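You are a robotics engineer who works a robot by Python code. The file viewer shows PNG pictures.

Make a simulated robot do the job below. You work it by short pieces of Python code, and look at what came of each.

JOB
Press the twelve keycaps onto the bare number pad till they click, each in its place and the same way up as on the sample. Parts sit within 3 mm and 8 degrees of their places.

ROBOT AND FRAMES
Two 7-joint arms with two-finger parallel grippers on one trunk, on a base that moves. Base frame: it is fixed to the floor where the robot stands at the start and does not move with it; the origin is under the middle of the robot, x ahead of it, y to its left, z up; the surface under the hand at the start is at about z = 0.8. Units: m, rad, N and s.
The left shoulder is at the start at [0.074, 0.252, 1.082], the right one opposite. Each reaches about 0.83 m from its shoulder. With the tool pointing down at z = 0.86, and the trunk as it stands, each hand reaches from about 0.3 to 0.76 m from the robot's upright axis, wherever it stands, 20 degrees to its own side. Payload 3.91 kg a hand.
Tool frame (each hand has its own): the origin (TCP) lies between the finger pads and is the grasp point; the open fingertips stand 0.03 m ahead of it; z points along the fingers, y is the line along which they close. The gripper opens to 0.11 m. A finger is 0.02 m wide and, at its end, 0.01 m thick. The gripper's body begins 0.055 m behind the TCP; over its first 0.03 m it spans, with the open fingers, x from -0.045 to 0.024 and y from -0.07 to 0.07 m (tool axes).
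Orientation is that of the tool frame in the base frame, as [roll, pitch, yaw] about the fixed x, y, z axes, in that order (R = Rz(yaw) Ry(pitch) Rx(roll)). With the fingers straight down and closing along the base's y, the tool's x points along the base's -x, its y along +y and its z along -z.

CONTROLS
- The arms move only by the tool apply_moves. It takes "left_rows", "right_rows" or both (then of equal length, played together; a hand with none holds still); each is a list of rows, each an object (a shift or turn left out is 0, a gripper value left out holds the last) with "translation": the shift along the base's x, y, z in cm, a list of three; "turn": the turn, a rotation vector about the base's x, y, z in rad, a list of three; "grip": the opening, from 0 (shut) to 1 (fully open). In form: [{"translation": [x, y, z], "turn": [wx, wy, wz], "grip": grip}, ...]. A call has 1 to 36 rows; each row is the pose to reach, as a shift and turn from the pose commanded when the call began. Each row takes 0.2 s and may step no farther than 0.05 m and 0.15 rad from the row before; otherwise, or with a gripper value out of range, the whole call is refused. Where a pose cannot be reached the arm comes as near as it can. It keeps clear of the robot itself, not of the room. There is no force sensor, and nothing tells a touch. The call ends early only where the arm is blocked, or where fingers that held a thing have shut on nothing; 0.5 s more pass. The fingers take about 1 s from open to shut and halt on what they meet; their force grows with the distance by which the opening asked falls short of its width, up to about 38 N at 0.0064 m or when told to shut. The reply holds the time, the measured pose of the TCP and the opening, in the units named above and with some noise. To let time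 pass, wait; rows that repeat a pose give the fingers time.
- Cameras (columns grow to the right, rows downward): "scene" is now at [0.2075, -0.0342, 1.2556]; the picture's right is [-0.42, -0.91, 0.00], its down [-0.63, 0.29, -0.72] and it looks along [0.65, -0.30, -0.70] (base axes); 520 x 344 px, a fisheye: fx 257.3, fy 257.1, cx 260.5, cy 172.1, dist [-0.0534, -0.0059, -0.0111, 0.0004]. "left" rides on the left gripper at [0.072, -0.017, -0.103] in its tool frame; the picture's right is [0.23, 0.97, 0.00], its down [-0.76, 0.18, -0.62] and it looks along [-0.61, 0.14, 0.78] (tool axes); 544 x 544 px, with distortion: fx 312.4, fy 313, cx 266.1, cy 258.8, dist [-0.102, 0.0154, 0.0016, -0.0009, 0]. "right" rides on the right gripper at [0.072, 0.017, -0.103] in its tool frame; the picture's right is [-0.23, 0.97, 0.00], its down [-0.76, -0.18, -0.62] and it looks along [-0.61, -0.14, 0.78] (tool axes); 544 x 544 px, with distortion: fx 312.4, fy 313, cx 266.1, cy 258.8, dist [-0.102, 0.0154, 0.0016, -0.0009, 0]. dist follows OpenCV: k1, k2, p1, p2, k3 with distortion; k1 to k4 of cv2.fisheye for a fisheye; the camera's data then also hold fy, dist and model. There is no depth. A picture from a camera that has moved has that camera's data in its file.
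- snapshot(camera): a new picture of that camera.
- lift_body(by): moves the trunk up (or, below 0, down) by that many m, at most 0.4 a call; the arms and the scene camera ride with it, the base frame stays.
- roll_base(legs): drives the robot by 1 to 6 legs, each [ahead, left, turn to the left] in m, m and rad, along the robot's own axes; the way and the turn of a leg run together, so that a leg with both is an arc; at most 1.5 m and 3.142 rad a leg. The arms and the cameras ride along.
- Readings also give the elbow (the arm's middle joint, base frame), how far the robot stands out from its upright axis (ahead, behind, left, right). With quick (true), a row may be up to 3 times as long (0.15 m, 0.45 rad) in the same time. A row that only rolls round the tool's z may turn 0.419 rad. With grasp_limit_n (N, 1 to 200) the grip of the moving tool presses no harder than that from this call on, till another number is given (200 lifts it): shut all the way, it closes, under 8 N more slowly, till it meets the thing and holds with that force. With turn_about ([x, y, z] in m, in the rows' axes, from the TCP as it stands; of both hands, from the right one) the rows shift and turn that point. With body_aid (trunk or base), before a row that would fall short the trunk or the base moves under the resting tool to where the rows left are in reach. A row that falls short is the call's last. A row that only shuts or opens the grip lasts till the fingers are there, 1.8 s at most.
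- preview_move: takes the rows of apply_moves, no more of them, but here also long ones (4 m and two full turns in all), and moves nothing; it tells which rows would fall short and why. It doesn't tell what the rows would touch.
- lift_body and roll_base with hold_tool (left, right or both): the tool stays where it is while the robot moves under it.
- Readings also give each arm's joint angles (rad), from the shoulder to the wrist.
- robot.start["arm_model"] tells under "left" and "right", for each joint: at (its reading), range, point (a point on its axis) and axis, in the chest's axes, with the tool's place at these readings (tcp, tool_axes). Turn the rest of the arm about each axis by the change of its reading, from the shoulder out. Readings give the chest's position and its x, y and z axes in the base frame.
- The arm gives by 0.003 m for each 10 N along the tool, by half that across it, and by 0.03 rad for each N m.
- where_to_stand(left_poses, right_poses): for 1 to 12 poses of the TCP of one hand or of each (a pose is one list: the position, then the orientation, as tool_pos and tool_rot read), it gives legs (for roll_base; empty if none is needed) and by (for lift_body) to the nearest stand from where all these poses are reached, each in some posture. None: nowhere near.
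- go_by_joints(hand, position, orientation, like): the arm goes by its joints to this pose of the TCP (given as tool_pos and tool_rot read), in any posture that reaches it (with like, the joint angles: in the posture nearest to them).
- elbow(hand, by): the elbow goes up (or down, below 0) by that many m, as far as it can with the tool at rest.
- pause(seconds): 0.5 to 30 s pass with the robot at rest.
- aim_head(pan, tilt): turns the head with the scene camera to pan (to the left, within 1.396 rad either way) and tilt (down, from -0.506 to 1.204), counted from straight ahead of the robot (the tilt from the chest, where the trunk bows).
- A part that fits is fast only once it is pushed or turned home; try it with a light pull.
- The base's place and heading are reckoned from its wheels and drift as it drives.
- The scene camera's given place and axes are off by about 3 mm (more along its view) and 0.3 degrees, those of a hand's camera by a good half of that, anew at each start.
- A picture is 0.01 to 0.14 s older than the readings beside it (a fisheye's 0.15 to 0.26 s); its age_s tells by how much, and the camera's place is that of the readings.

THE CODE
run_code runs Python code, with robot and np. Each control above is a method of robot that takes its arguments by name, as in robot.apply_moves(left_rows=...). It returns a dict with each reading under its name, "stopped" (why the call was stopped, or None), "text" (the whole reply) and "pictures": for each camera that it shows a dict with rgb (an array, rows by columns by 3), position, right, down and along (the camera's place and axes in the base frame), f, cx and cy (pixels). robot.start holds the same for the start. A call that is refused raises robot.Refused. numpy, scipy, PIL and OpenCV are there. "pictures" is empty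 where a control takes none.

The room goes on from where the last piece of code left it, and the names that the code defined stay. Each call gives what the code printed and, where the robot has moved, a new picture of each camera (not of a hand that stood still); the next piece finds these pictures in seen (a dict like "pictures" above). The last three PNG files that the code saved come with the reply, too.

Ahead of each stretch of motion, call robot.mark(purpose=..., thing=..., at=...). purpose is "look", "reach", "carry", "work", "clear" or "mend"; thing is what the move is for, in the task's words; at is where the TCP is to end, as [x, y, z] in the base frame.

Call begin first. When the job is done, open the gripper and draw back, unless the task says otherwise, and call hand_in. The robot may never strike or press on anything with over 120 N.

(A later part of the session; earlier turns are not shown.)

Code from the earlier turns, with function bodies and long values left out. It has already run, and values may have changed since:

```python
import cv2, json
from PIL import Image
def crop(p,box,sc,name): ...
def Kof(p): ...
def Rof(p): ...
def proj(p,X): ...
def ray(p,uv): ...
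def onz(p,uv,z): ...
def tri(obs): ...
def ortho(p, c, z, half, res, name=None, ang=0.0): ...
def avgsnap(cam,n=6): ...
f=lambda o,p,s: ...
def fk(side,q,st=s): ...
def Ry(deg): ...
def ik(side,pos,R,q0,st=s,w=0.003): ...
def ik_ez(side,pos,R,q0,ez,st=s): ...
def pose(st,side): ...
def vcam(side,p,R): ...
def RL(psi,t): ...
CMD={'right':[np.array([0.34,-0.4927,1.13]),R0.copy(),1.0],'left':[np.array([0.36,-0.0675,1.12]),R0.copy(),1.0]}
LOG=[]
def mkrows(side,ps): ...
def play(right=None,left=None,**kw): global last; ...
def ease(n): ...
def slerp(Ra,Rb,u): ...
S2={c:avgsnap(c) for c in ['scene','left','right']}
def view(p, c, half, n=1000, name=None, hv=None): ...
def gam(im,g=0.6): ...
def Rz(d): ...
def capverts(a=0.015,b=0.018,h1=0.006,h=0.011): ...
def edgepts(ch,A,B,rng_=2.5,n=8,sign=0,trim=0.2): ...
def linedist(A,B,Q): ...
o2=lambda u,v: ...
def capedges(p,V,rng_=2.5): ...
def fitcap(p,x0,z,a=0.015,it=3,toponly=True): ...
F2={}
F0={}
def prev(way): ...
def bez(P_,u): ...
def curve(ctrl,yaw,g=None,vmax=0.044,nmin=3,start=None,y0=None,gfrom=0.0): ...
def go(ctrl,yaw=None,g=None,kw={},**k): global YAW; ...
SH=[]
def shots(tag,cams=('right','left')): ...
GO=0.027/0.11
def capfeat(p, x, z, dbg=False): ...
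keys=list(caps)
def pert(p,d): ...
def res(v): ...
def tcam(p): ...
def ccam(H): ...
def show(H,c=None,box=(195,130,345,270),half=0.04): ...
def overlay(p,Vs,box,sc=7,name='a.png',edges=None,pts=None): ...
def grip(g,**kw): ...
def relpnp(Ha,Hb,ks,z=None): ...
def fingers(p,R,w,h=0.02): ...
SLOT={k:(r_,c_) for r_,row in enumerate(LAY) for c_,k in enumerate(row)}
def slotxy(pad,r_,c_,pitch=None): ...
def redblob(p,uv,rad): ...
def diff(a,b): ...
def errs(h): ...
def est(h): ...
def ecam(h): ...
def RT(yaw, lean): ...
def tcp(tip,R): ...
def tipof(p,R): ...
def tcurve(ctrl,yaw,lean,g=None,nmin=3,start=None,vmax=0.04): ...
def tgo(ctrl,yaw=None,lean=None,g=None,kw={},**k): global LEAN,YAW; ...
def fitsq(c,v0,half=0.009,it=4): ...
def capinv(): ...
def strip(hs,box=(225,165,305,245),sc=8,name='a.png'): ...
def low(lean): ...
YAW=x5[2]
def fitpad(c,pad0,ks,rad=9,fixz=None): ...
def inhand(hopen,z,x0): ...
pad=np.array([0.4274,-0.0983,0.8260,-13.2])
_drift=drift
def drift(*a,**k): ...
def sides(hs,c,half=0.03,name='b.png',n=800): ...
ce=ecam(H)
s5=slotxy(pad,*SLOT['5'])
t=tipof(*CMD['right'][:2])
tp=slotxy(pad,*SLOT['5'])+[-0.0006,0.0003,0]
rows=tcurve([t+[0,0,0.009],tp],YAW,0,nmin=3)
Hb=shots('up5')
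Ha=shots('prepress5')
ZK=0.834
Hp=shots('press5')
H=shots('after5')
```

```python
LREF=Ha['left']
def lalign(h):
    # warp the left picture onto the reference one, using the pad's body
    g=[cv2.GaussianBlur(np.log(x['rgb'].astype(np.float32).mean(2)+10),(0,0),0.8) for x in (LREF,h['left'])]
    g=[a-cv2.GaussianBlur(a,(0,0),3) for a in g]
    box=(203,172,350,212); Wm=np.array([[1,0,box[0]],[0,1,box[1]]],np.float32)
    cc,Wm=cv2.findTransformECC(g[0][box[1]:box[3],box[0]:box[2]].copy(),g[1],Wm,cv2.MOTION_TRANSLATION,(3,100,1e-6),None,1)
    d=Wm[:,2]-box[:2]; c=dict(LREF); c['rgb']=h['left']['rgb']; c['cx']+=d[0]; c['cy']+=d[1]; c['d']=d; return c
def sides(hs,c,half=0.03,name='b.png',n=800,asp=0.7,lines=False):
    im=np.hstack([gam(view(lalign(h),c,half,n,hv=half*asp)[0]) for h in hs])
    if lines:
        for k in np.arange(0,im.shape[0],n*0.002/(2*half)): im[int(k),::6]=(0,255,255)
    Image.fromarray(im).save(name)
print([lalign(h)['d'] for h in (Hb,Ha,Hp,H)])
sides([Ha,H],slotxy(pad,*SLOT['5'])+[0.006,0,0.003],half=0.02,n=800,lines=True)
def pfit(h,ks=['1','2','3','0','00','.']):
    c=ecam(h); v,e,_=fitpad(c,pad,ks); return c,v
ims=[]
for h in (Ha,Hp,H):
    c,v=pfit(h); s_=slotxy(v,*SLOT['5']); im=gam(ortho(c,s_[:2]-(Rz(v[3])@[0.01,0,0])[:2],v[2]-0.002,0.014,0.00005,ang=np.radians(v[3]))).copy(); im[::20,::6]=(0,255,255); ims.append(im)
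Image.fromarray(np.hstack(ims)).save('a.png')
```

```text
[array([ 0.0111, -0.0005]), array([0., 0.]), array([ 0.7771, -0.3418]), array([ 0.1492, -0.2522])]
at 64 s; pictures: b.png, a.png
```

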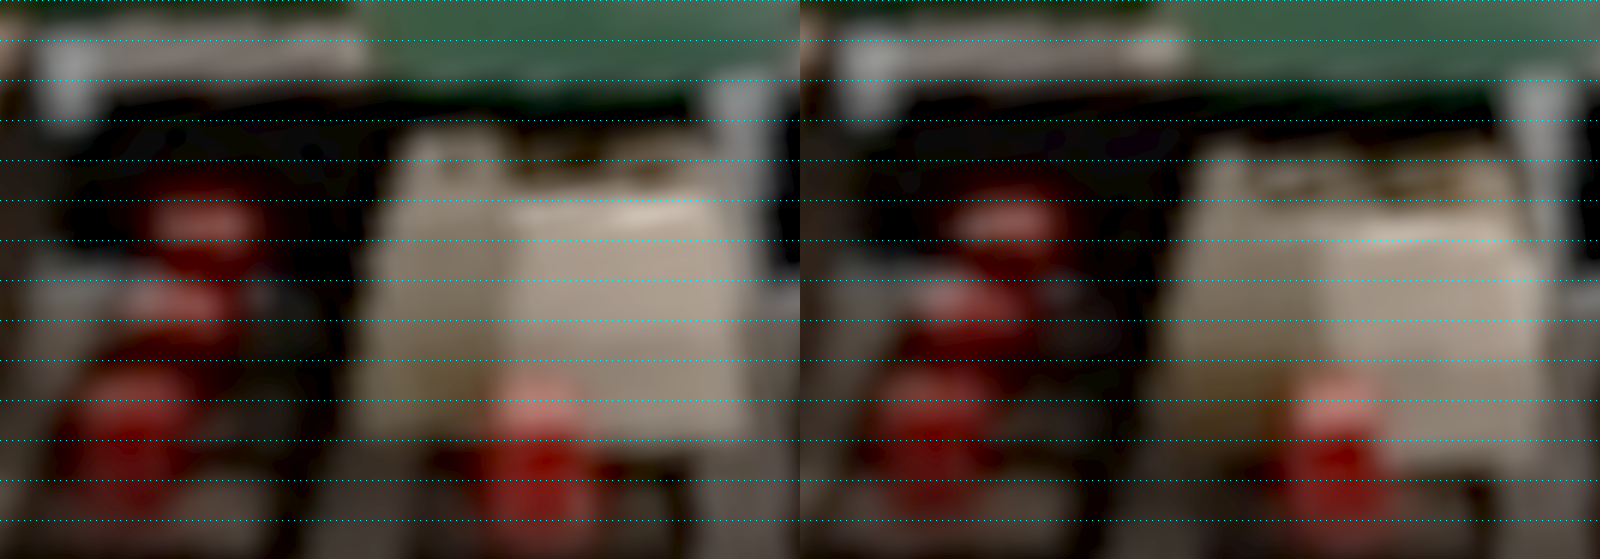

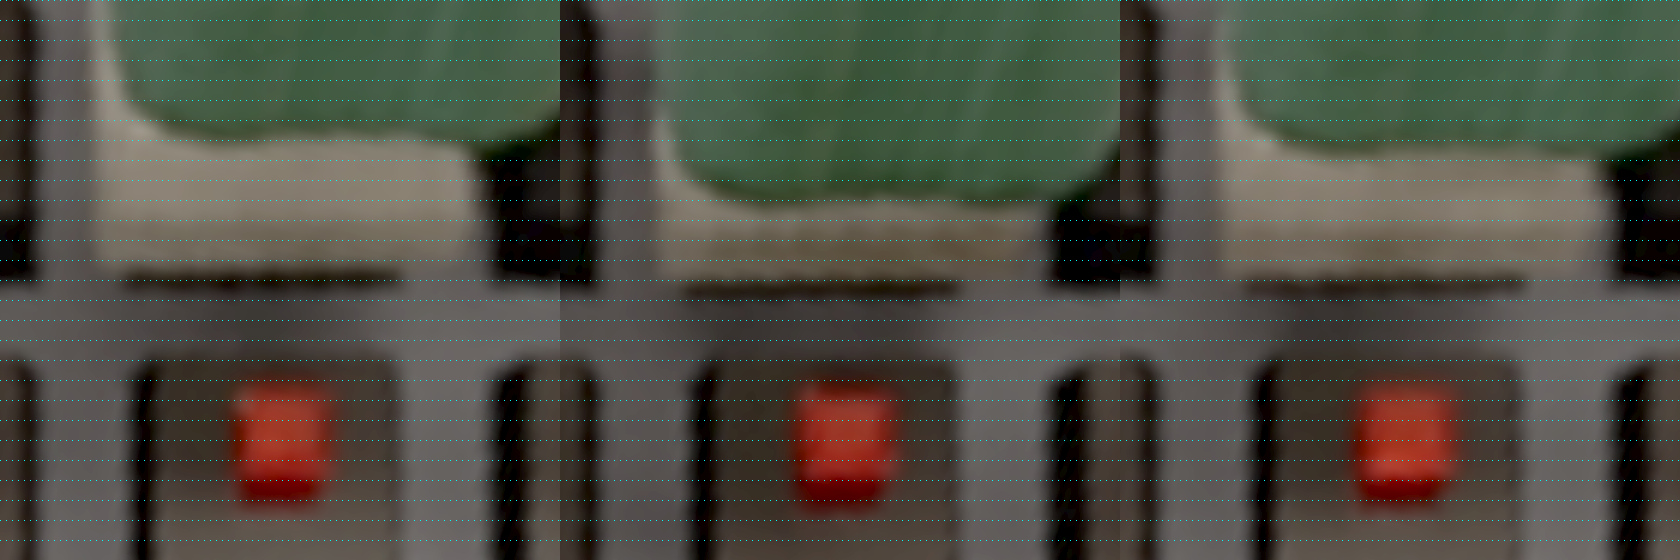

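```python
HS=[h for h in SH if h['tag']=='search'][0]; cs=ecam(HS)
h2={'right':S2['right'],'cmd':LOG[0][1][:2],'read':LOG[0][0]}; c2=ecam(h2)
ZC=0.8143
CAP={}
for k in keys:
    if k=='5': continue
    x0=(F2.get(k) or F0[k])[0][:3]+[0.001,0,0]; L_=[]
    if k!='2': L_.append(fitcap(c2,x0,ZC,it=5))
    if k in ['.','0','1','2','6','8']: L_.append(fitcap(cs,x0,ZC,it=5))
    if k in ['.','0','1','3','7']: L_+= [fitcap(ecam(SH[i]),x0,ZC,it=5) for i in (0,1)]
    CAP[k]=np.mean([x[:3] for x,e in L_],0); print(k,CAP[k],[((x[:2]-CAP[k][:2])*1000).round(1).tolist()+[round(x[2]-CAP[k][2],1)] for x,e in L_])
PLACE={'0':0,'00':90,'.':90,'6':90,'4':90,'9':90,'3':0,'8':0,'2':0,'7':90,'1':0}
cc=(0.42,-0.455); rs=0.0002; im=gam(ortho(c2,cc,0.805,0.135,rs)).copy(); n=im.shape[0]
px=lambda P_:np.c_[(n-1)/2-(P_[:,1]-cc[1])/rs,(n-1)/2-(P_[:,0]-cc[0])/rs].round().astype(np.int32)
for k,x in CAP.items():
    cv2.polylines(im,[px(capverts()[8:]@Rz(x[2]).T+[x[0],x[1],0])],True,(255,0,255),1)
    for V in fingers(np.array([x[0],x[1],0]),Ry(x[2]+PLACE[k]),0.027): cv2.polylines(im,[px(V)],True,(0,255,255),1)
Image.fromarray(im).save('a.png')
```

```text
4 [  0.4978  -0.4099 -25.7954] [[0.0, 0.0, np.float64(0.0)]]
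7 [   0.4606   -0.4061 -151.1373] [[-0.6, -0.5, np.float64(0.2)], [0.7, 0.1, np.float64(0.3)], [-0.1, 0.4, np.float64(-0.6)]]
1 [  0.4253  -0.3896 112.1715] [[-0.9, -0.4, np.float64(-0.1)], [0.6, -0.0, np.float64(-0.0)], [0.4, 0.1, np.float64(0.1)], [-0.1, 0.3, np.float64(0.1)]]
3 [ 0.4272 -0.4365 89.5445] [[-0.5, -0.4, np.float64(0.7)], [0.5, -0.1, np.float64(-0.6)], [-0.0, 0.4, np.float64(-0.1)]]
00 [   0.4535   -0.4978 -118.783 ] [[0.0, 0.0, np.float64(0.0)]]
9 [  0.4638  -0.5462 -94.6314] [[0.0, 0.0, np.float64(0.0)]]
8 [  0.4013  -0.5425 -91.1572] [[-0.6, 0.2, np.float64(0.2)], [0.6, -0.2, np.float64(-0.2)]]
6 [  0.3633  -0.5249 177.143 ] [[-0.4, 0.1, np.float64(-0.0)], [0.4, -0.1, np.float64(0.0)]]
0 [  0.3744  -0.3947 124.0633] [[-0.3, -0.4, np.float64(-0.5)], [0.5, 0.1, np.float64(0.7)], [0.2, 0.1, np.float64(0.6)], [-0.5, 0.3, np.float64(-0.7)]]
. [ 0.3371 -0.4436 20.7808] [[-0.3, -0.6, np.float64(0.6)], [0.7, 0.0, np.float64(-0.2)], [0.1, 0.1, np.float64(-0.3)], [-0.4, 0.5, np.float64(-0.1)]]
2 [ 0.4751 -0.3644 -5.5583] [[0.0, 0.0, np.float64(0.0)]]
at 64 s; pictures: a.png
```

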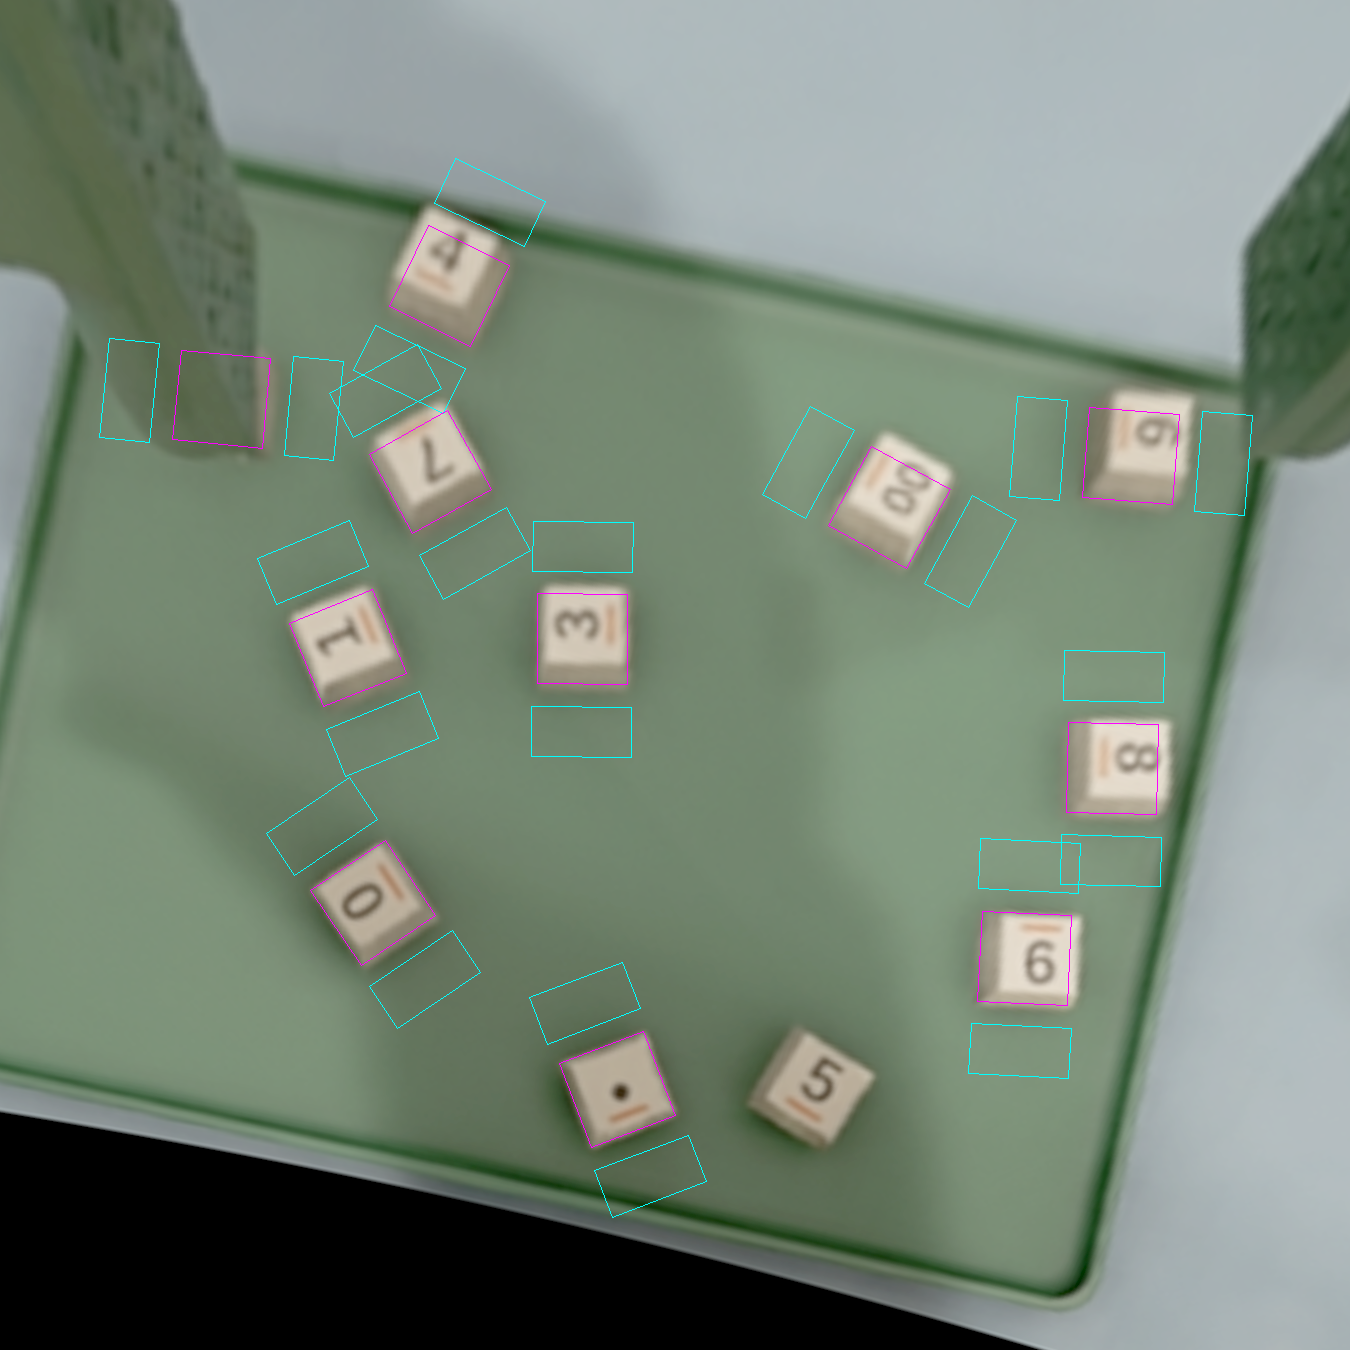

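```python
PLACE.update({'4':0,'.':0})
ZF=0.8030; ZK=0.8330
def wrap(a): return (a+180)%360-180
def ctip(): return tipof(*CMD['right'][:2])
def reach(k,off=0.0,g=GO,stop_above=False,lat=0.0):
    # off: hand ahead of the cap along the hand's heading
    global YAW
    x=CAP[k]; yaw=wrap(x[2]+PLACE[k]); tg=np.r_[x[:2],ZF]+Rz(yaw)@[off,lat,0]; t=ctip()
    robot.mark(purpose='reach',thing='keycap '+k,at=[float(v) for v in tg+[0,0,0.03]])
    th=np.r_[tg[:2],0.826]
    rows=tcurve([np.r_[t[:2],0.87],np.r_[tg[:2],0.865],th],yaw,0,g,nmin=10,vmax=0.046)
    rows[0]=(rows[0][0],rows[0][1],None)
    if not stop_above: rows+=tcurve([tg],yaw,0,g,nmin=4,start=(th,yaw,0))
    r=play(right=rows); YAW=yaw
    return lookcap(k)
def lookcap(k):
    h=shots('at'+k); c=ecam(h); x,e=fitcap(c,CAP[k],ZC,it=5); h['x']=x
    d=(np.r_[x[:2],ZF]-tipof(*est(h)))@Rz(YAW); h['d']=d
    print('err',errs(h).mean(0).round(2),'cap',x,round(e,2),'vs map',((x[:2]-CAP[k][:2])*1000).round(1),'cap-tip (ahead,left,floor) mm',(d*1000).round(1),'q',last['right_joint angles'])
    overlay(c,[capverts()@Rz(x[2]).T+[x[0],x[1],ZC]],(205,150,335,260),7,'c.png')
    return h
H0=reach('0')
for z in (0.8125,0.8135,0.8145,0.8155): print(z,fitcap(ecam(H0),CAP['0'],z,it=5)[0],np.mean([fitcap(c,CAP['0'],z,it=5)[0] for c in (c2,cs,ecam(SH[0]),ecam(SH[1]))],0))
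```

```text
right t 70.4 cmd [ 0.3744 -0.3947  0.833 ] err mm [-0.4  0.8  1.8] deg [ 0.24 -0.15 -0.27] w 0.0273 stopped None
err [-0.13  0.13  1.48  0.24 -0.22 -0.26] cap [  0.3747  -0.3948 124.1444   0.0151] 0.3 vs map [ 0.3 -0.2] cap-tip (ahead,left,floor) mm [-0.5 -0.  -1.5] q [1.295, 1.328, -1.36, 2.026, 1.241, -1.258, -1.428]
0.8125 [  0.3744  -0.3938 124.1739   0.0153] [  0.3752  -0.3943 124.0009   0.0151]
0.8135 [  0.3746  -0.3944 124.2138   0.0152] [  0.3748  -0.3945 124.0116   0.015 ]
0.8145 [  0.3748  -0.395  124.091    0.0151] [  0.3743  -0.3947 124.0159   0.0149]
0.8155 [  0.375   -0.3955 124.179    0.0149] [  0.3739  -0.3949 124.0585   0.0148]
at 70 s; pictures: scene, right, c.png
```

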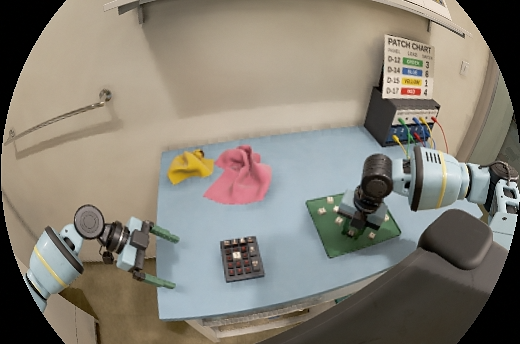

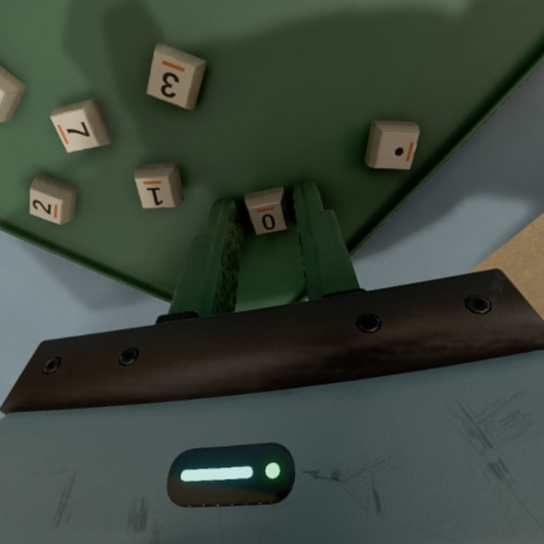

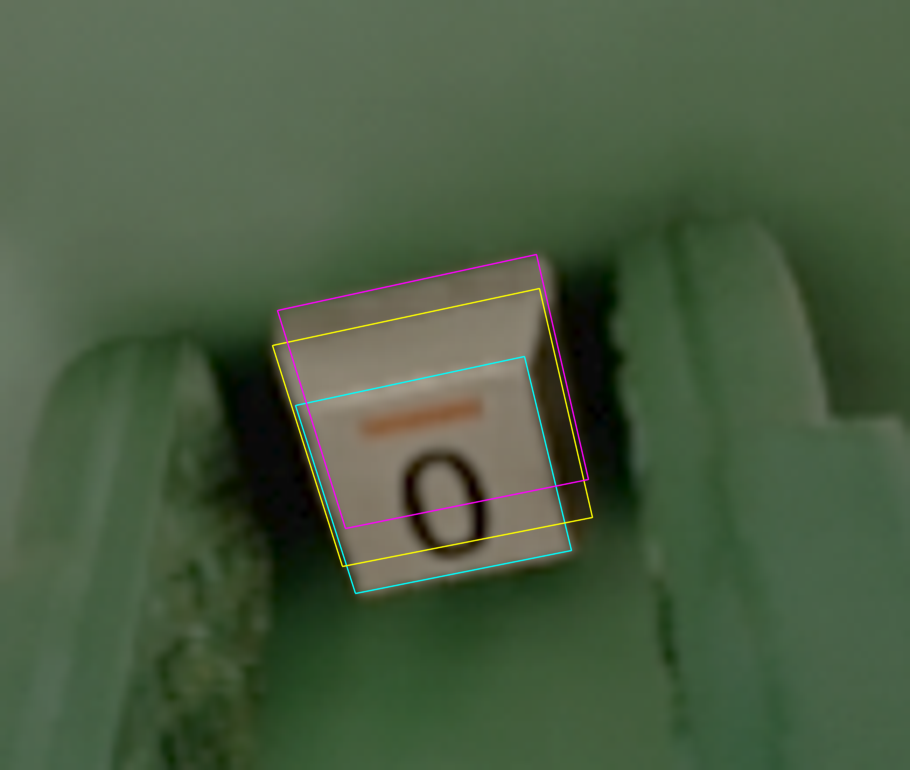

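```python
ZC=0.8138; ZF=0.8028
for k in CAP: CAP[k][:2]+=[0.0002,0]
r=tgo([ctip()-[0,0,0.0015]],nmin=1)
H0=lookcap('0')
def close(k):
    r=grip(0.0,grasp_limit_n=6); h=shots('grip'+k); return h
Hg=close('0'); strip([H0,Hg],sc=8)
```

```text
right t 70.7 cmd [ 0.3744 -0.3947  0.8315] err mm [-0.4  0.9  3.3] deg [ 0.24 -0.15 -0.27] w 0.0273 stopped None
err [-0.15  0.34  2.9   0.22 -0.18 -0.26] cap [  0.3746  -0.3944 124.0017   0.0151] 0.31 vs map [0.  0.3] cap-tip (ahead,left,floor) mm [-0.3 -0.1 -1.6] q [1.293, 1.326, -1.358, 2.025, 1.241, -1.26, -1.428]
right t 71.9 cmd [ 0.3744 -0.3947  0.8315] err mm [-0.7  0.4  3.2] deg [-0.02  0.03  0.02] w 0.0176 stopped None
at 72 s; pictures: scene, right, c.png, a.png
```

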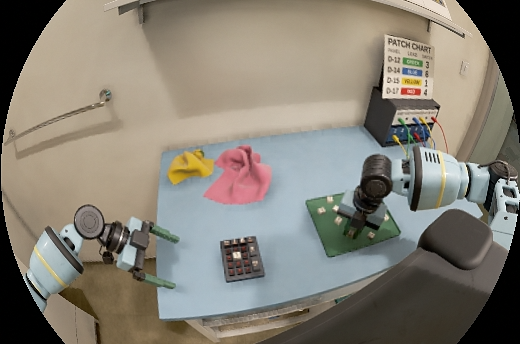

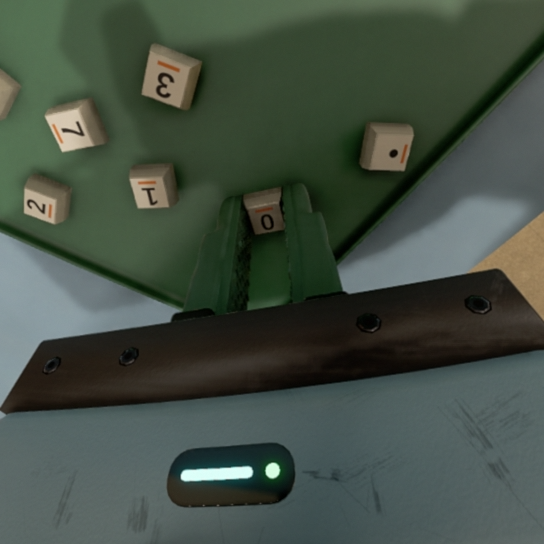

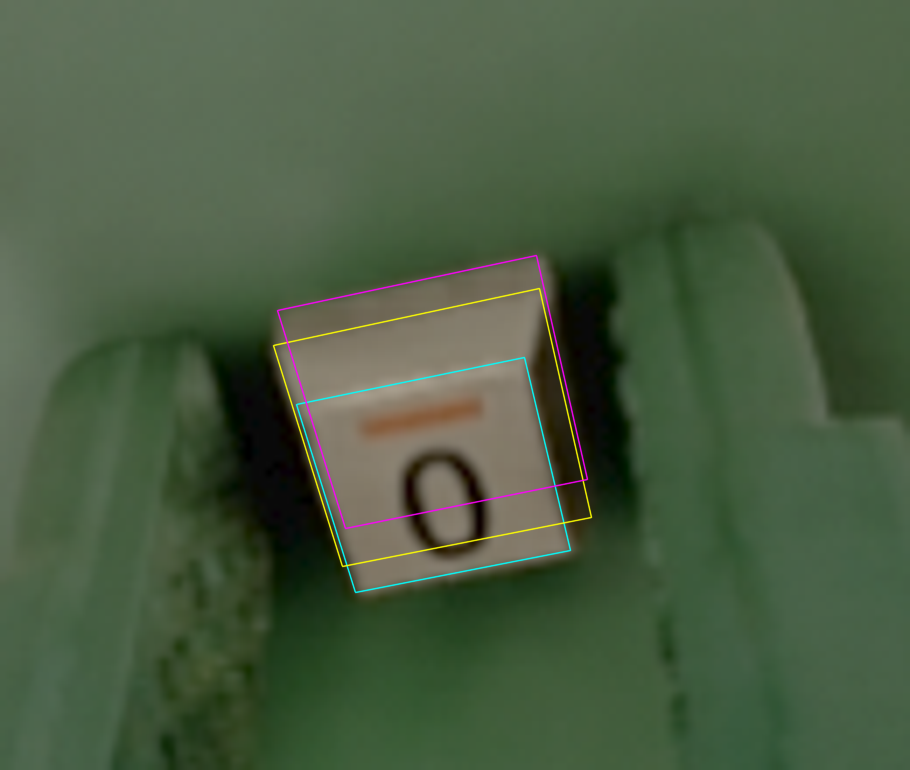

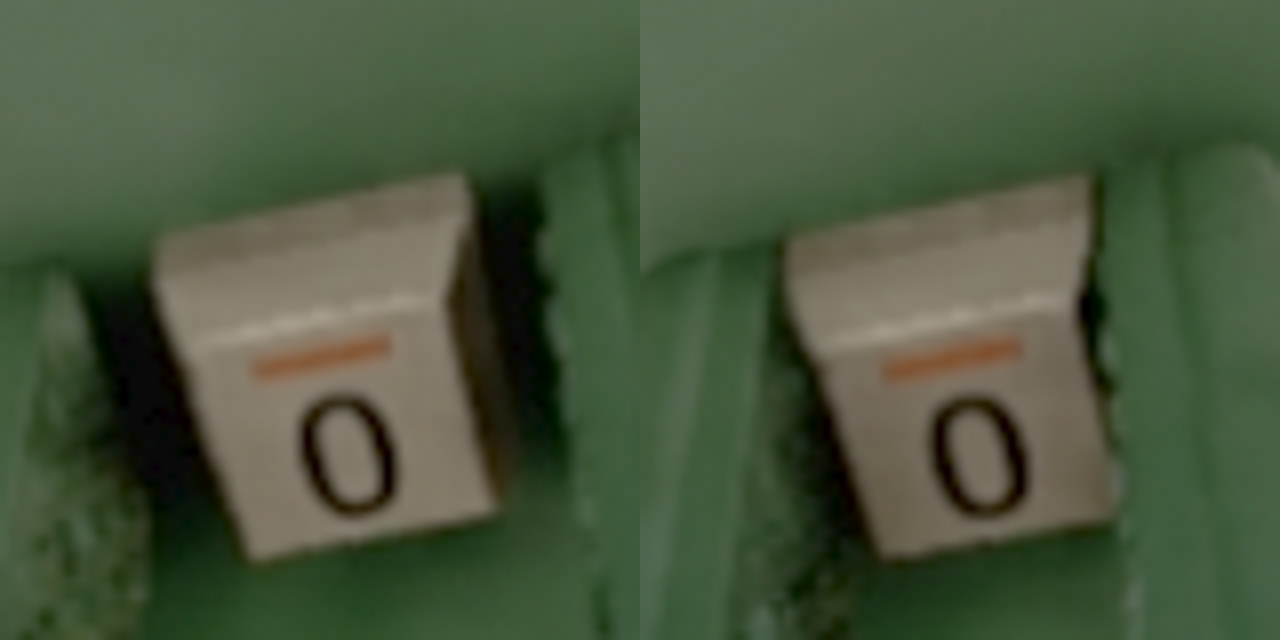

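```python
ZC=0.8145; ZF=0.8045
A=[];B=[]
for k in ['3','7','2','1','.']:
    xa,e1=fitcap(ecam(H0),CAP[k],ZC,it=5); xb,e2=fitcap(ecam(Hg),xa[:3]+[0.0018,0.0012,0],ZC,it=6); A.append(xa[:2]); B.append(xb[:2]); print(k,((xa[:2]-CAP[k][:2])*1000).round(1),round(xa[2]-CAP[k][2],1),((xb-xa)*[1000,1000,1,1000]).round(1),round(e1,2),round(e2,2))
def rigid(A,B):
    A=np.array(A);B=np.array(B); a=A-A.mean(0); b=B-B.mean(0)
    th=np.degrees(np.arctan2((a[:,0]*b[:,1]-a[:,1]*b[:,0]).sum(),(a*b).sum())); return th,B.mean(0)-Rz(th)[:2,:2]@A.mean(0)
th,tt=rigid(A,B); print(th)
for k in CAP: CAP[k]=np.r_[Rz(th)[:2,:2]@CAP[k][:2]+tt,CAP[k][2]+th]
DONE=['5']
def visible(h):
    # bare stems that the hand camera sees in front of the fingers
    c=ecam(h); out=[]
    for k in SLOT:
        if k in DONE: continue
        d=(slotxy(pad,*SLOT[k])-tipof(*est(h)))@Rz(h['yaw'])
        if d[0]<-0.013 or abs(d[1])>0.032: out.append(k)
    return out
def relpad(h,k,dx):
    c=ecam(h); ks=visible(h); v=pad
    if len(ks)>=2:
        v,e,ks=fitpad(c,pad,ks,fixz=pad[2]); print(' pad seen',((v-pad)*[1000,1000,1000,1]).round(1),e,ks)
    capb=tipof(*est(h))+Rz(h['yaw'])@[dx,0,0]
    d=slotxy(v,*SLOT[k])-capb; d0=slotxy(pad,*SLOT[k])-capb
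    print(' err',errs(h).mean(0).round(2),'slot-cap mm',(d[:2]*1000).round(1),'by readings',(d0[:2]*1000).round(1),'tip z',round(capb[2],4))
    return d
def carry(k,dx,hg,zh=0.842):
    yaw=pad[3]+PLACE[k]; t=ctip(); tg=slotxy(pad,*SLOT[k])-Rz(yaw)@[dx,0,0]; tg[2]=zh
    robot.mark(purpose='carry',thing='keycap '+k,at=[float(tg[0]),float(tg[1]),0.86])
    t1=t+[0,0,0.014]
    global YAW
    rows=[(tcp(t+[0,0,0.005],RT(YAW,0)),RT(YAW,0),None),(tcp(t1,RT(YAW,0)),RT(YAW,0),None)]+tcurve([np.r_[t[:2],0.87],np.r_[tg[:2],0.865],tg],yaw,0,nmin=9,start=(t1,YAW,0),vmax=0.046)
    r=play(right=rows); YAW=yaw
    h=shots('over'+k); print(' drift',drift(hg,h)); h['dd']=relpad(h,k,dx)
    return h
def both(hs,k,half=0.03):
    n=1600//len(hs) if len(hs)>1 else 900
    strip(hs,box=(195,130,345,270),sc=n//150); sides(hs,slotxy(pad,*SLOT[k])+[0,0,0.006],half=half,n=n)
DX=H0['d'][0]-0.0003
H=carry('0',DX,Hg); both([H],'0')
```

```text
3 [ 0.5 -0.3] -0.6 [ 1.6  0.4 -0.5  0. ] 0.33 0.3
7 [ 0.4 -0.1] 0.6 [ 1.6  0.1 -1.6  0.1] 0.41 0.37
2 [-0.5 -0.3] -0.2 [ 2.1  0.1  0.3 -0. ] 0.2 0.13
1 [ 0.1 -0.1] 0.6 [1.9 0.4 0.4 0. ] 0.22 0.22
. [-0.1 -0.1] -0.2 [ 1.6  0.9  0.1 -0. ] 0.16 0.14
-0.3730842183042929
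right t 77.9 cmd [ 0.4046 -0.0734  0.872 ] err mm [ 0.5  0.8 -0.8] deg [-0.14  0.03 -0.24] w 0.0172 stopped None
 drift (0, array([9., 9.]))
 pad seen [ 0.7 -0.1  0.   0. ] 0.0 ['.']
 err [ 0.59  0.   -0.72 -0.06  0.1  -0.19] slot-cap mm [ 0.2 -0.1] by readings [-0.5  0. ] tip z 0.8413
at 78 s; pictures: scene, right, a.png, b.png
```

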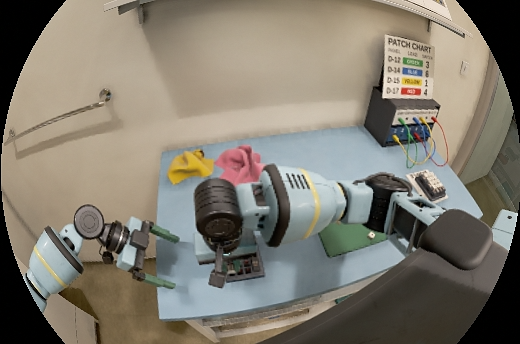

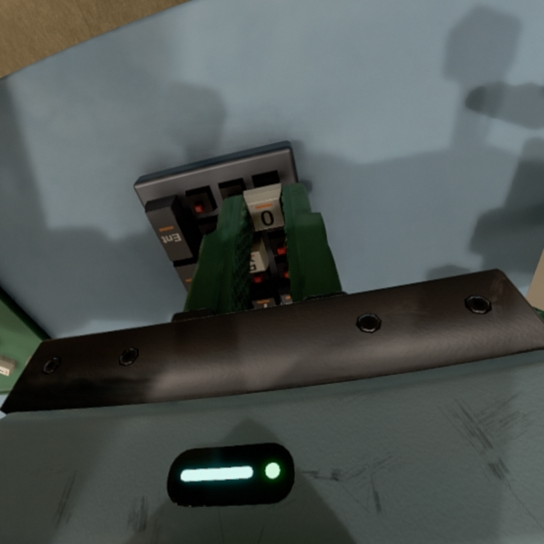

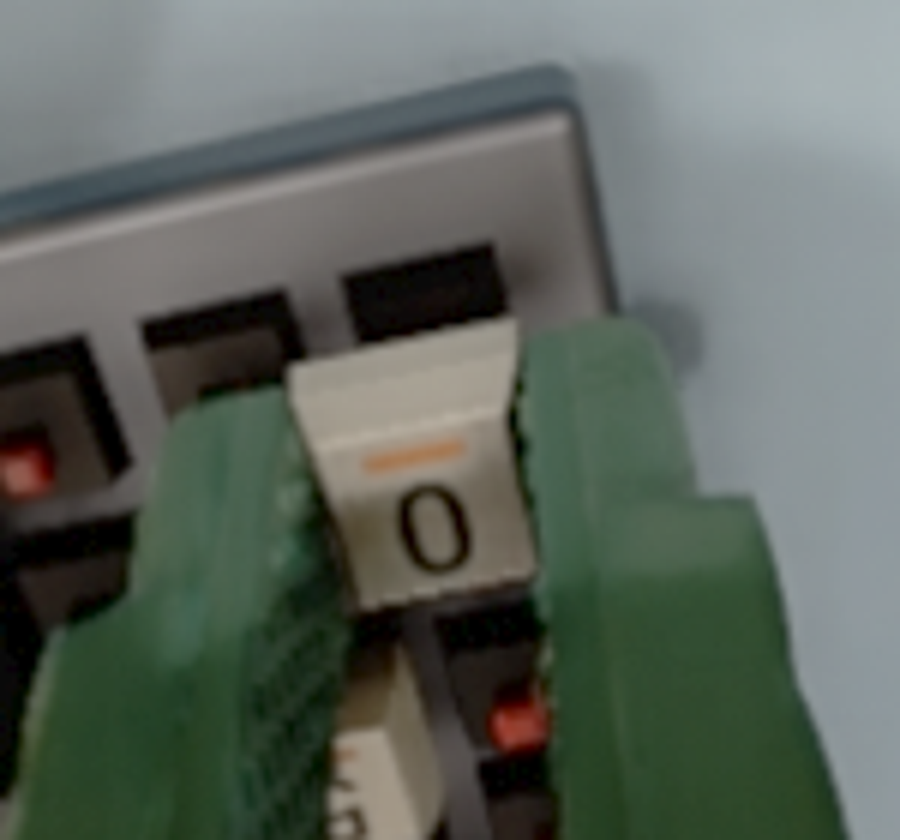

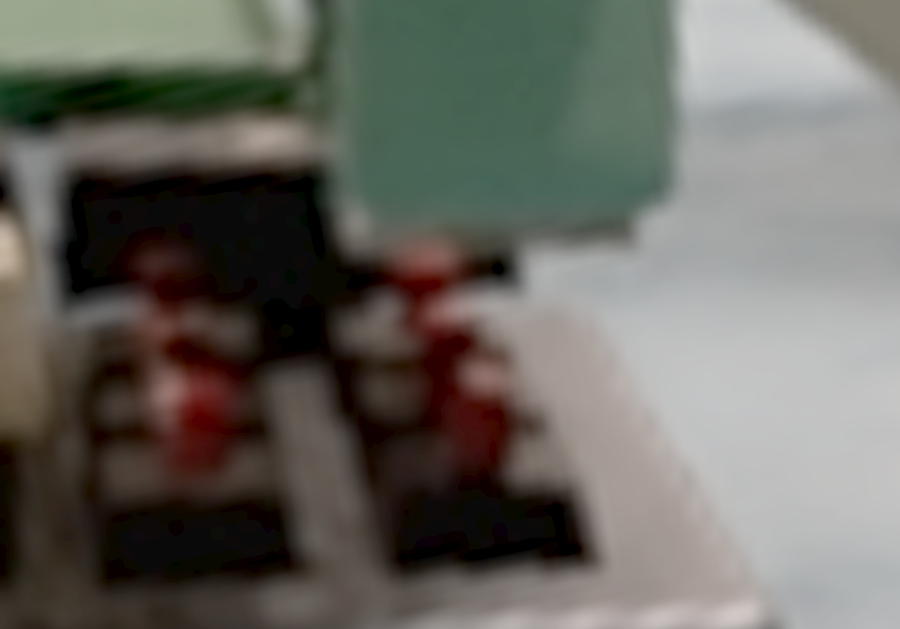

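```python
t=ctip(); R=RT(YAW,0)
r=play(right=[(tcp(t-[0,0,0.009],R),R,None),(tcp(t-[0,0,0.0115],R),R,None),(tcp(t-[0,0,0.0115],R),R,0.023/0.11)],grasp_limit_n=3)
Hr=shots('rel0'); both([H,Hr],'0'); strip([Hg,H],sc=10,name='c.png')
print([(h['tag'],h['read']['time_s'],h['read']['right_gripper_width']) for h in SH])
```

```text
right t 78.8 cmd [ 0.4046 -0.0734  0.8605] err mm [-0.6 -0.3 -0.2] deg [-0.08  0.08 -0.13] w 0.0232 stopped None
[('hover5', 9.4, 0.0265), ('at5', 10.5, 0.0265), ('grip5', 12.1, 0.0145), ('lift5', 13.2, 0.0), ('at5b', 14.7, 0.027), ('grip5b', 15.6, 0.0172), ('over5', 19.9, 0.0001), ('search', 23.0, 0.0271), ('over5x', 25.8, 0.034), ('pre5', 27.4, 0.0279), ('at5c', 28.7, 0.0279), ('grip5c', 29.7, 0.0178), ('lift5c', 31.2, 0.0178), ('side5', 35.1, 0.0178), ('rel5', 36.2, 0.0279), ('pre5d', 40.3, 0.0279), ('at5d', 41.1, 0.0279), ('grip5d', 42.3, 0.0175), ('at5e', 43.7, 0.0258), ('grip5e', 44.7, 0.0174), ('mid5e', 46.4, 0.0175), ('rel5e', 48.9, 0.0274), ('pre5f', 53.2, 0.0274), ('at5f', 54.4, 0.0273), ('grip5f', 55.3, 0.0175), ('lift5f', 56.2, 0.0174), ('over5b', 58.8, 0.0174), ('on5', 59.9, 0.0174), ('rel5', 60.5, 0.0224), ('up5', 61.6, 0.0224), ('prepress5', 62.5, 0.0), ('press5', 63.5, 0.0), ('after5', 64.1, 0.0), ('at0', 70.4, 0.0273), ('at0', 70.7, 0.0273), ('grip0', 71.9, 0.0176), ('over0', 77.9, 0.0172), ('rel0', 78.8, 0.0232)]
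at 79 s; pictures: scene, right, a.png, b.png, c.png
```

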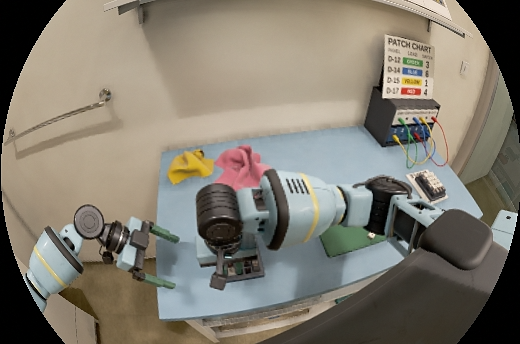

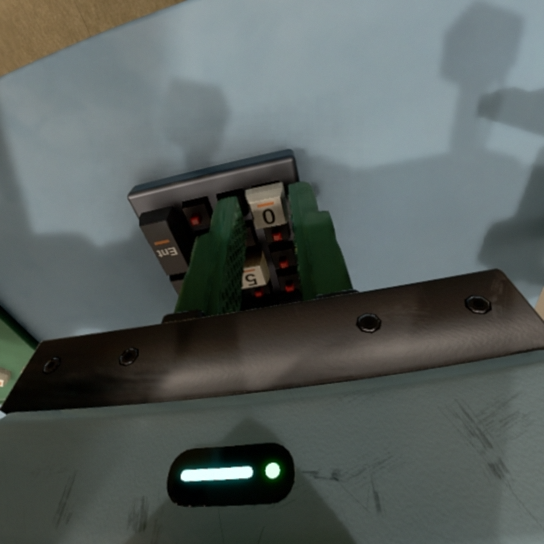

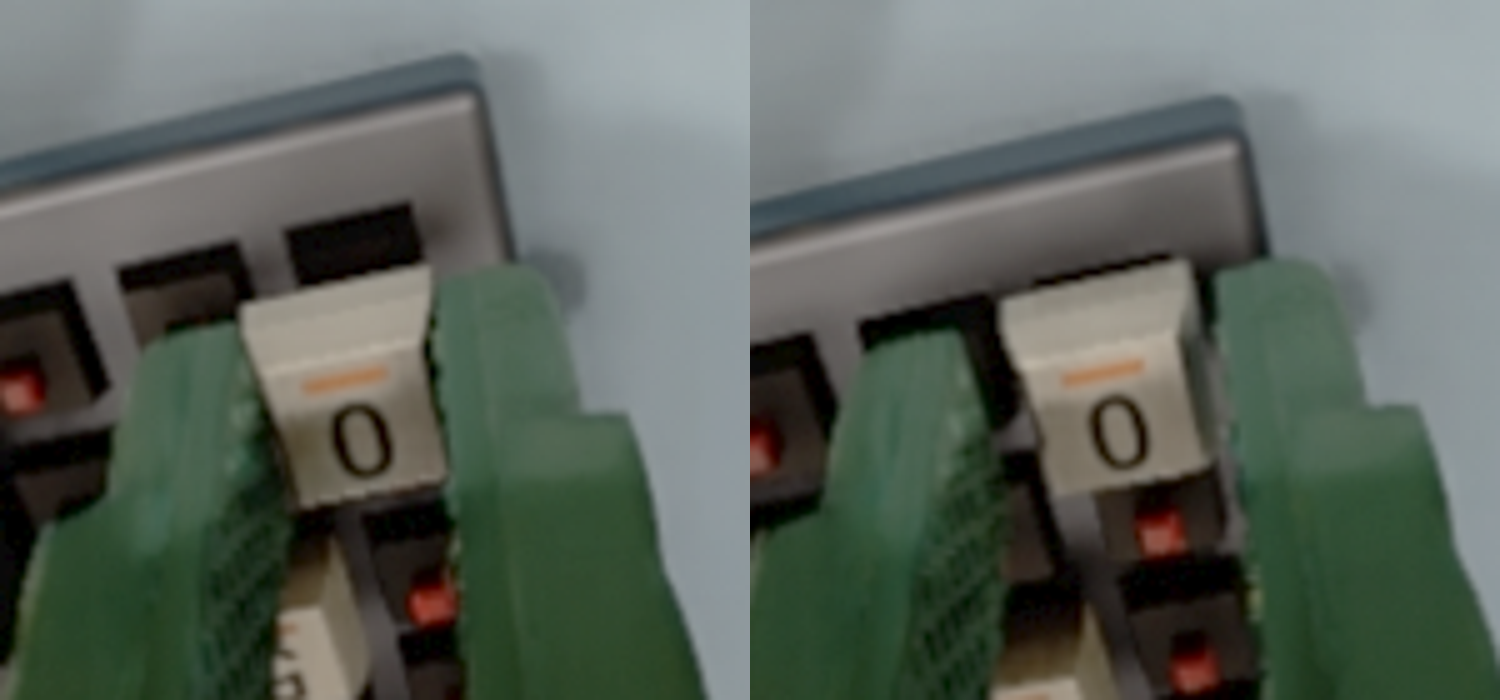

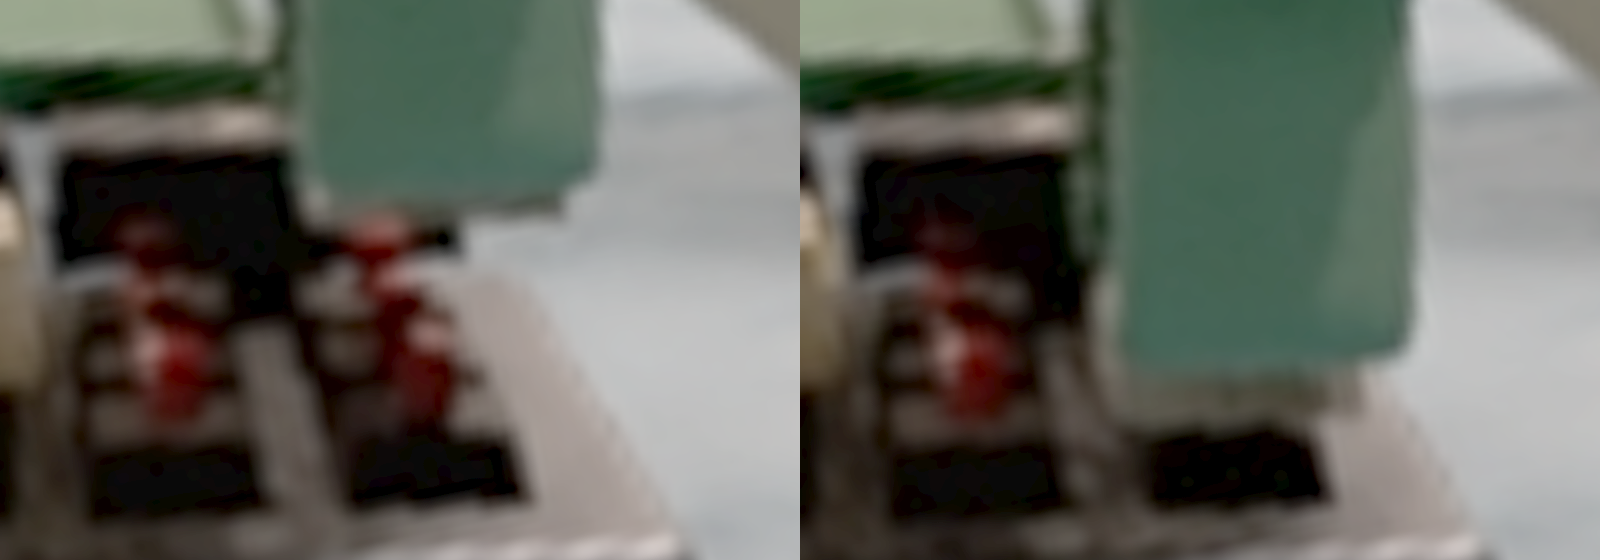

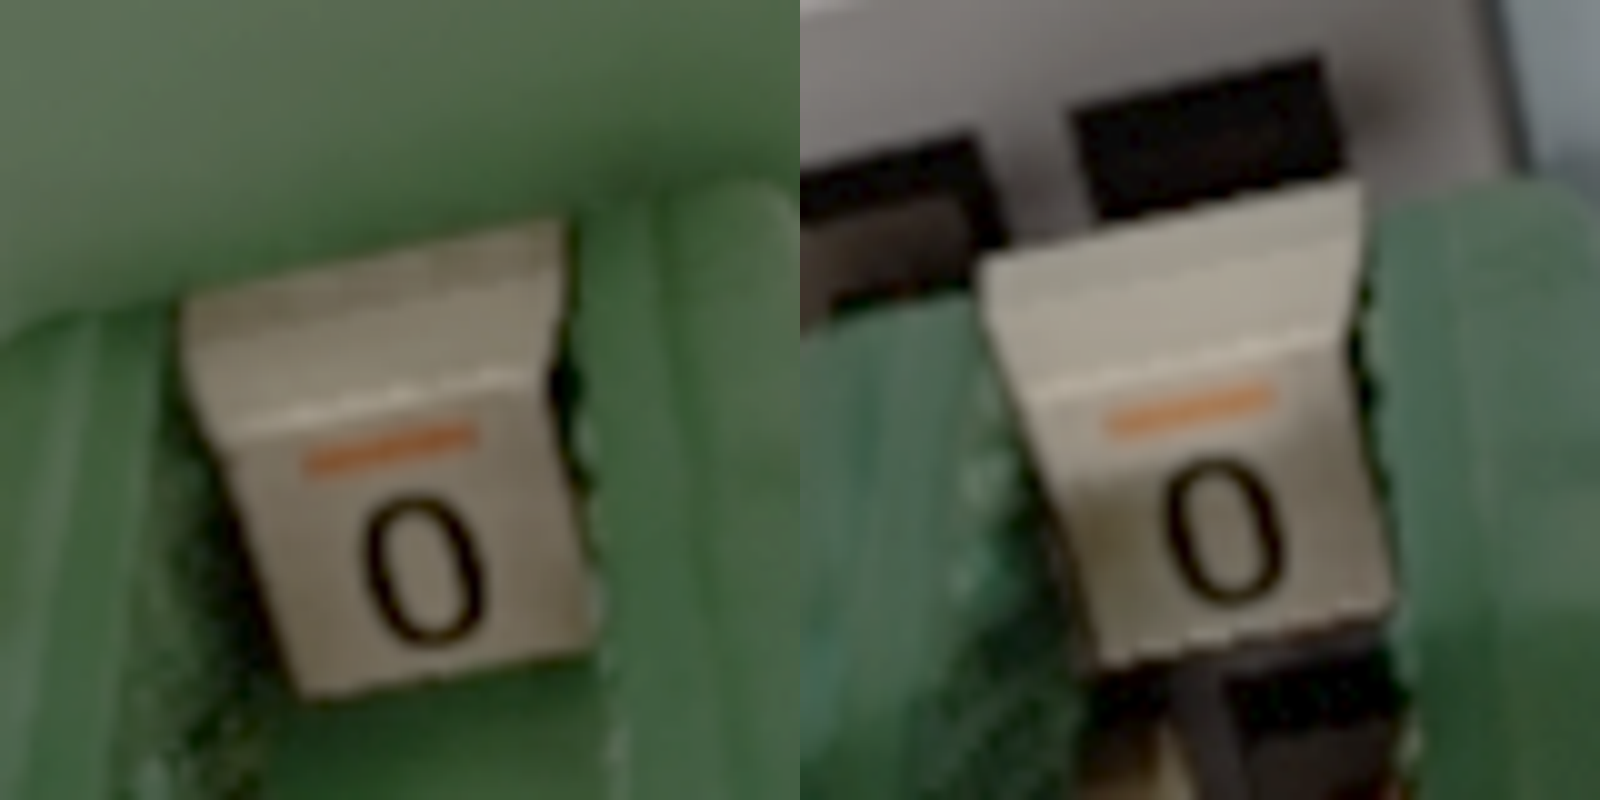

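```python
def press(k,depth=0.0060):
    t=ctip(); e=errs(SH[-1]).mean(0)[:2]/1000
    tp=slotxy(pad,*SLOT[k]); tp[:2]-=0.6*e; tp[2]=0.840; R=RT(YAW,0)
    robot.mark(purpose='work',thing='keycap '+k,at=[float(tp[0]),float(tp[1]),ZK+0.03])
    rows=tcurve([np.r_[t[:2],0.8395],tp],YAW,0,nmin=2 if t[2]<0.833 else 1); rows+=[(rows[-1][0],R,0.0)]
    r=play(right=rows,grasp_limit_n=20); ha=shots('prepress'+k)
    r=tgo([np.r_[tp[:2],ZK-depth]],nmin=4); hp=shots('press'+k); print(' press err',errs(hp).mean(0).round(2),'tip',tipof(*est(hp)))
    if k not in DONE: DONE.append(k)
    return ha,hp
Ha,Hp=press('0')
tq=slotxy(pad,*SLOT['0'])+Rz(YAW)@[-0.0135,0,0]
r=tgo([np.r_[ctip()[:2],0.842],np.r_[tq[:2],0.840]],nmin=3)
H=shots('after0')
sides([Ha,Hp,H],slotxy(pad,*SLOT['0'])+[0.0,0,0.003],half=0.016,n=540,lines=True,asp=0.9)
```

```text
right t 80.5 cmd [ 0.4041 -0.073   0.87  ] err mm [ 1.1  0.2 -0.8] deg [-0.09  0.02 -0.13] w 0.0 stopped None
right t 81.5 cmd [ 0.4041 -0.073   0.857 ] err mm [-0.5 -0.   5.2] deg [ 0.08 -0.08 -0.07] w 0.0 stopped None
 press err [ 0.42  0.43  5.46  0.04 -0.06 -0.09] tip [ 0.4045 -0.0725  0.8325]
right t 82.5 cmd [ 0.3908 -0.0702  0.87  ] err mm [ 1.4  0.2 -1.4] deg [ 0.05  0.11 -0.07] w 0.0 stopped None
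at 83 s; pictures: scene, right, b.png
```

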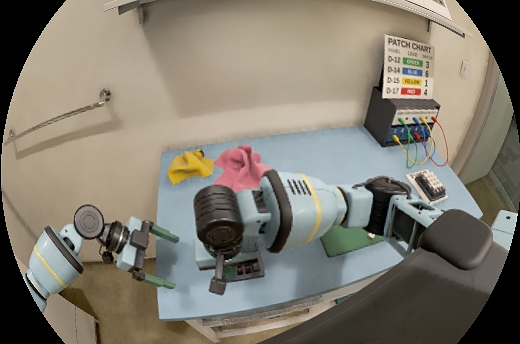

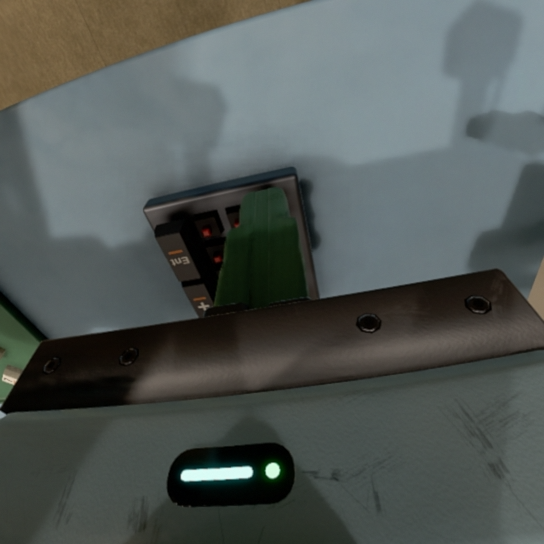

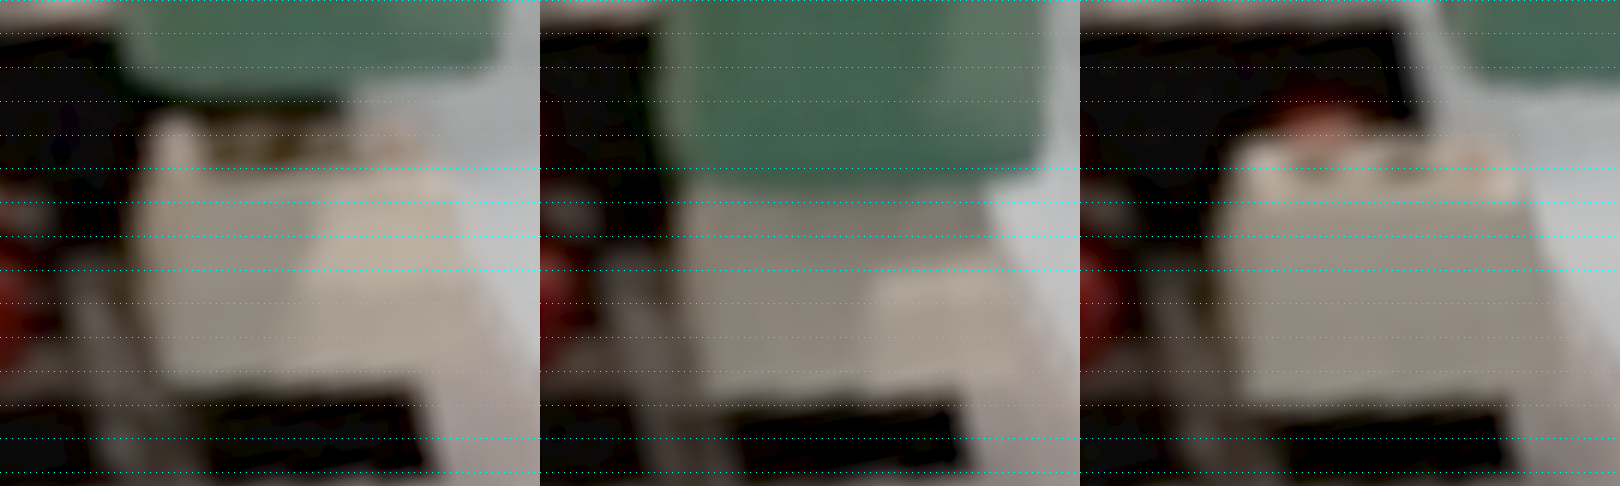

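```python
robot.mark(purpose='work',thing='keycap 0',at=[float(tq[0]),float(tq[1]),0.854])
tq2=tq+Rz(YAW)@[-0.0012,0,0]; R=RT(YAW,0)
rows=[(CMD['right'][0],R,0.024/0.11)]+tcurve([np.r_[tq2[:2],0.8245]],YAW,0,nmin=4)
r=play(right=rows); Hq=shots('prepull'); print(errs(Hq).mean(0).round(2),(tipof(*est(Hq))-slotxy(pad,*SLOT['0']))@Rz(YAW))
r=grip(0.0,grasp_limit_n=3); Hq1=shots('pinch')
r=tgo([ctip()+[0,0,0.003]],nmin=2); Hq2=shots('pull'); print(errs(Hq2).mean(0).round(2))
r=grip(0.024/0.11); Hq3=shots('pulled')
sides([Hq,Hq1,Hq2,Hq3],slotxy(pad,*SLOT['0'])+[0.0,0,0.0],half=0.016,n=420,lines=True,asp=1.1)
strip([Hq,Hq1,Hq2,Hq3],box=(225,165,305,275),sc=5)
print([lalign(h)['d'] for h in (Hq,Hq1,Hq2,Hq3)])
```

```text
right t 84.3 cmd [ 0.3897 -0.0699  0.8545] err mm [0.9 0.5 1.4] deg [ 0.05  0.11 -0.07] w 0.024 stopped None
[ 0.93  0.26  1.65 -0.02  0.1  -0.09] [-0.0139  0.0004  0.0002]
right t 85.1 cmd [ 0.3897 -0.0699  0.8545] err mm [0.8 0.4 1.3] deg [ 0.05  0.11 -0.07] w 0.0174 stopped None
right t 86.1 cmd [ 0.3897 -0.0699  0.8575] err mm [ 0.5 -0.1 -0.4] deg [-0.04  0.24 -0.07] w 0.017 stopped None
[ 0.33  0.12 -0.46 -0.02  0.21 -0.08]
right t 87.1 cmd [ 0.3897 -0.0699  0.8575] err mm [ 0.5 -0.4  0. ] deg [ 0.08  0.22 -0.07] w 0.0244 stopped None
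[array([ 0.0436, -0.2415]), array([-0.0141, -0.2494]), array([-0.1592, -0.1214]), array([-0.0162, -0.0785])]
at 87 s; pictures: scene, right, b.png, a.png
```

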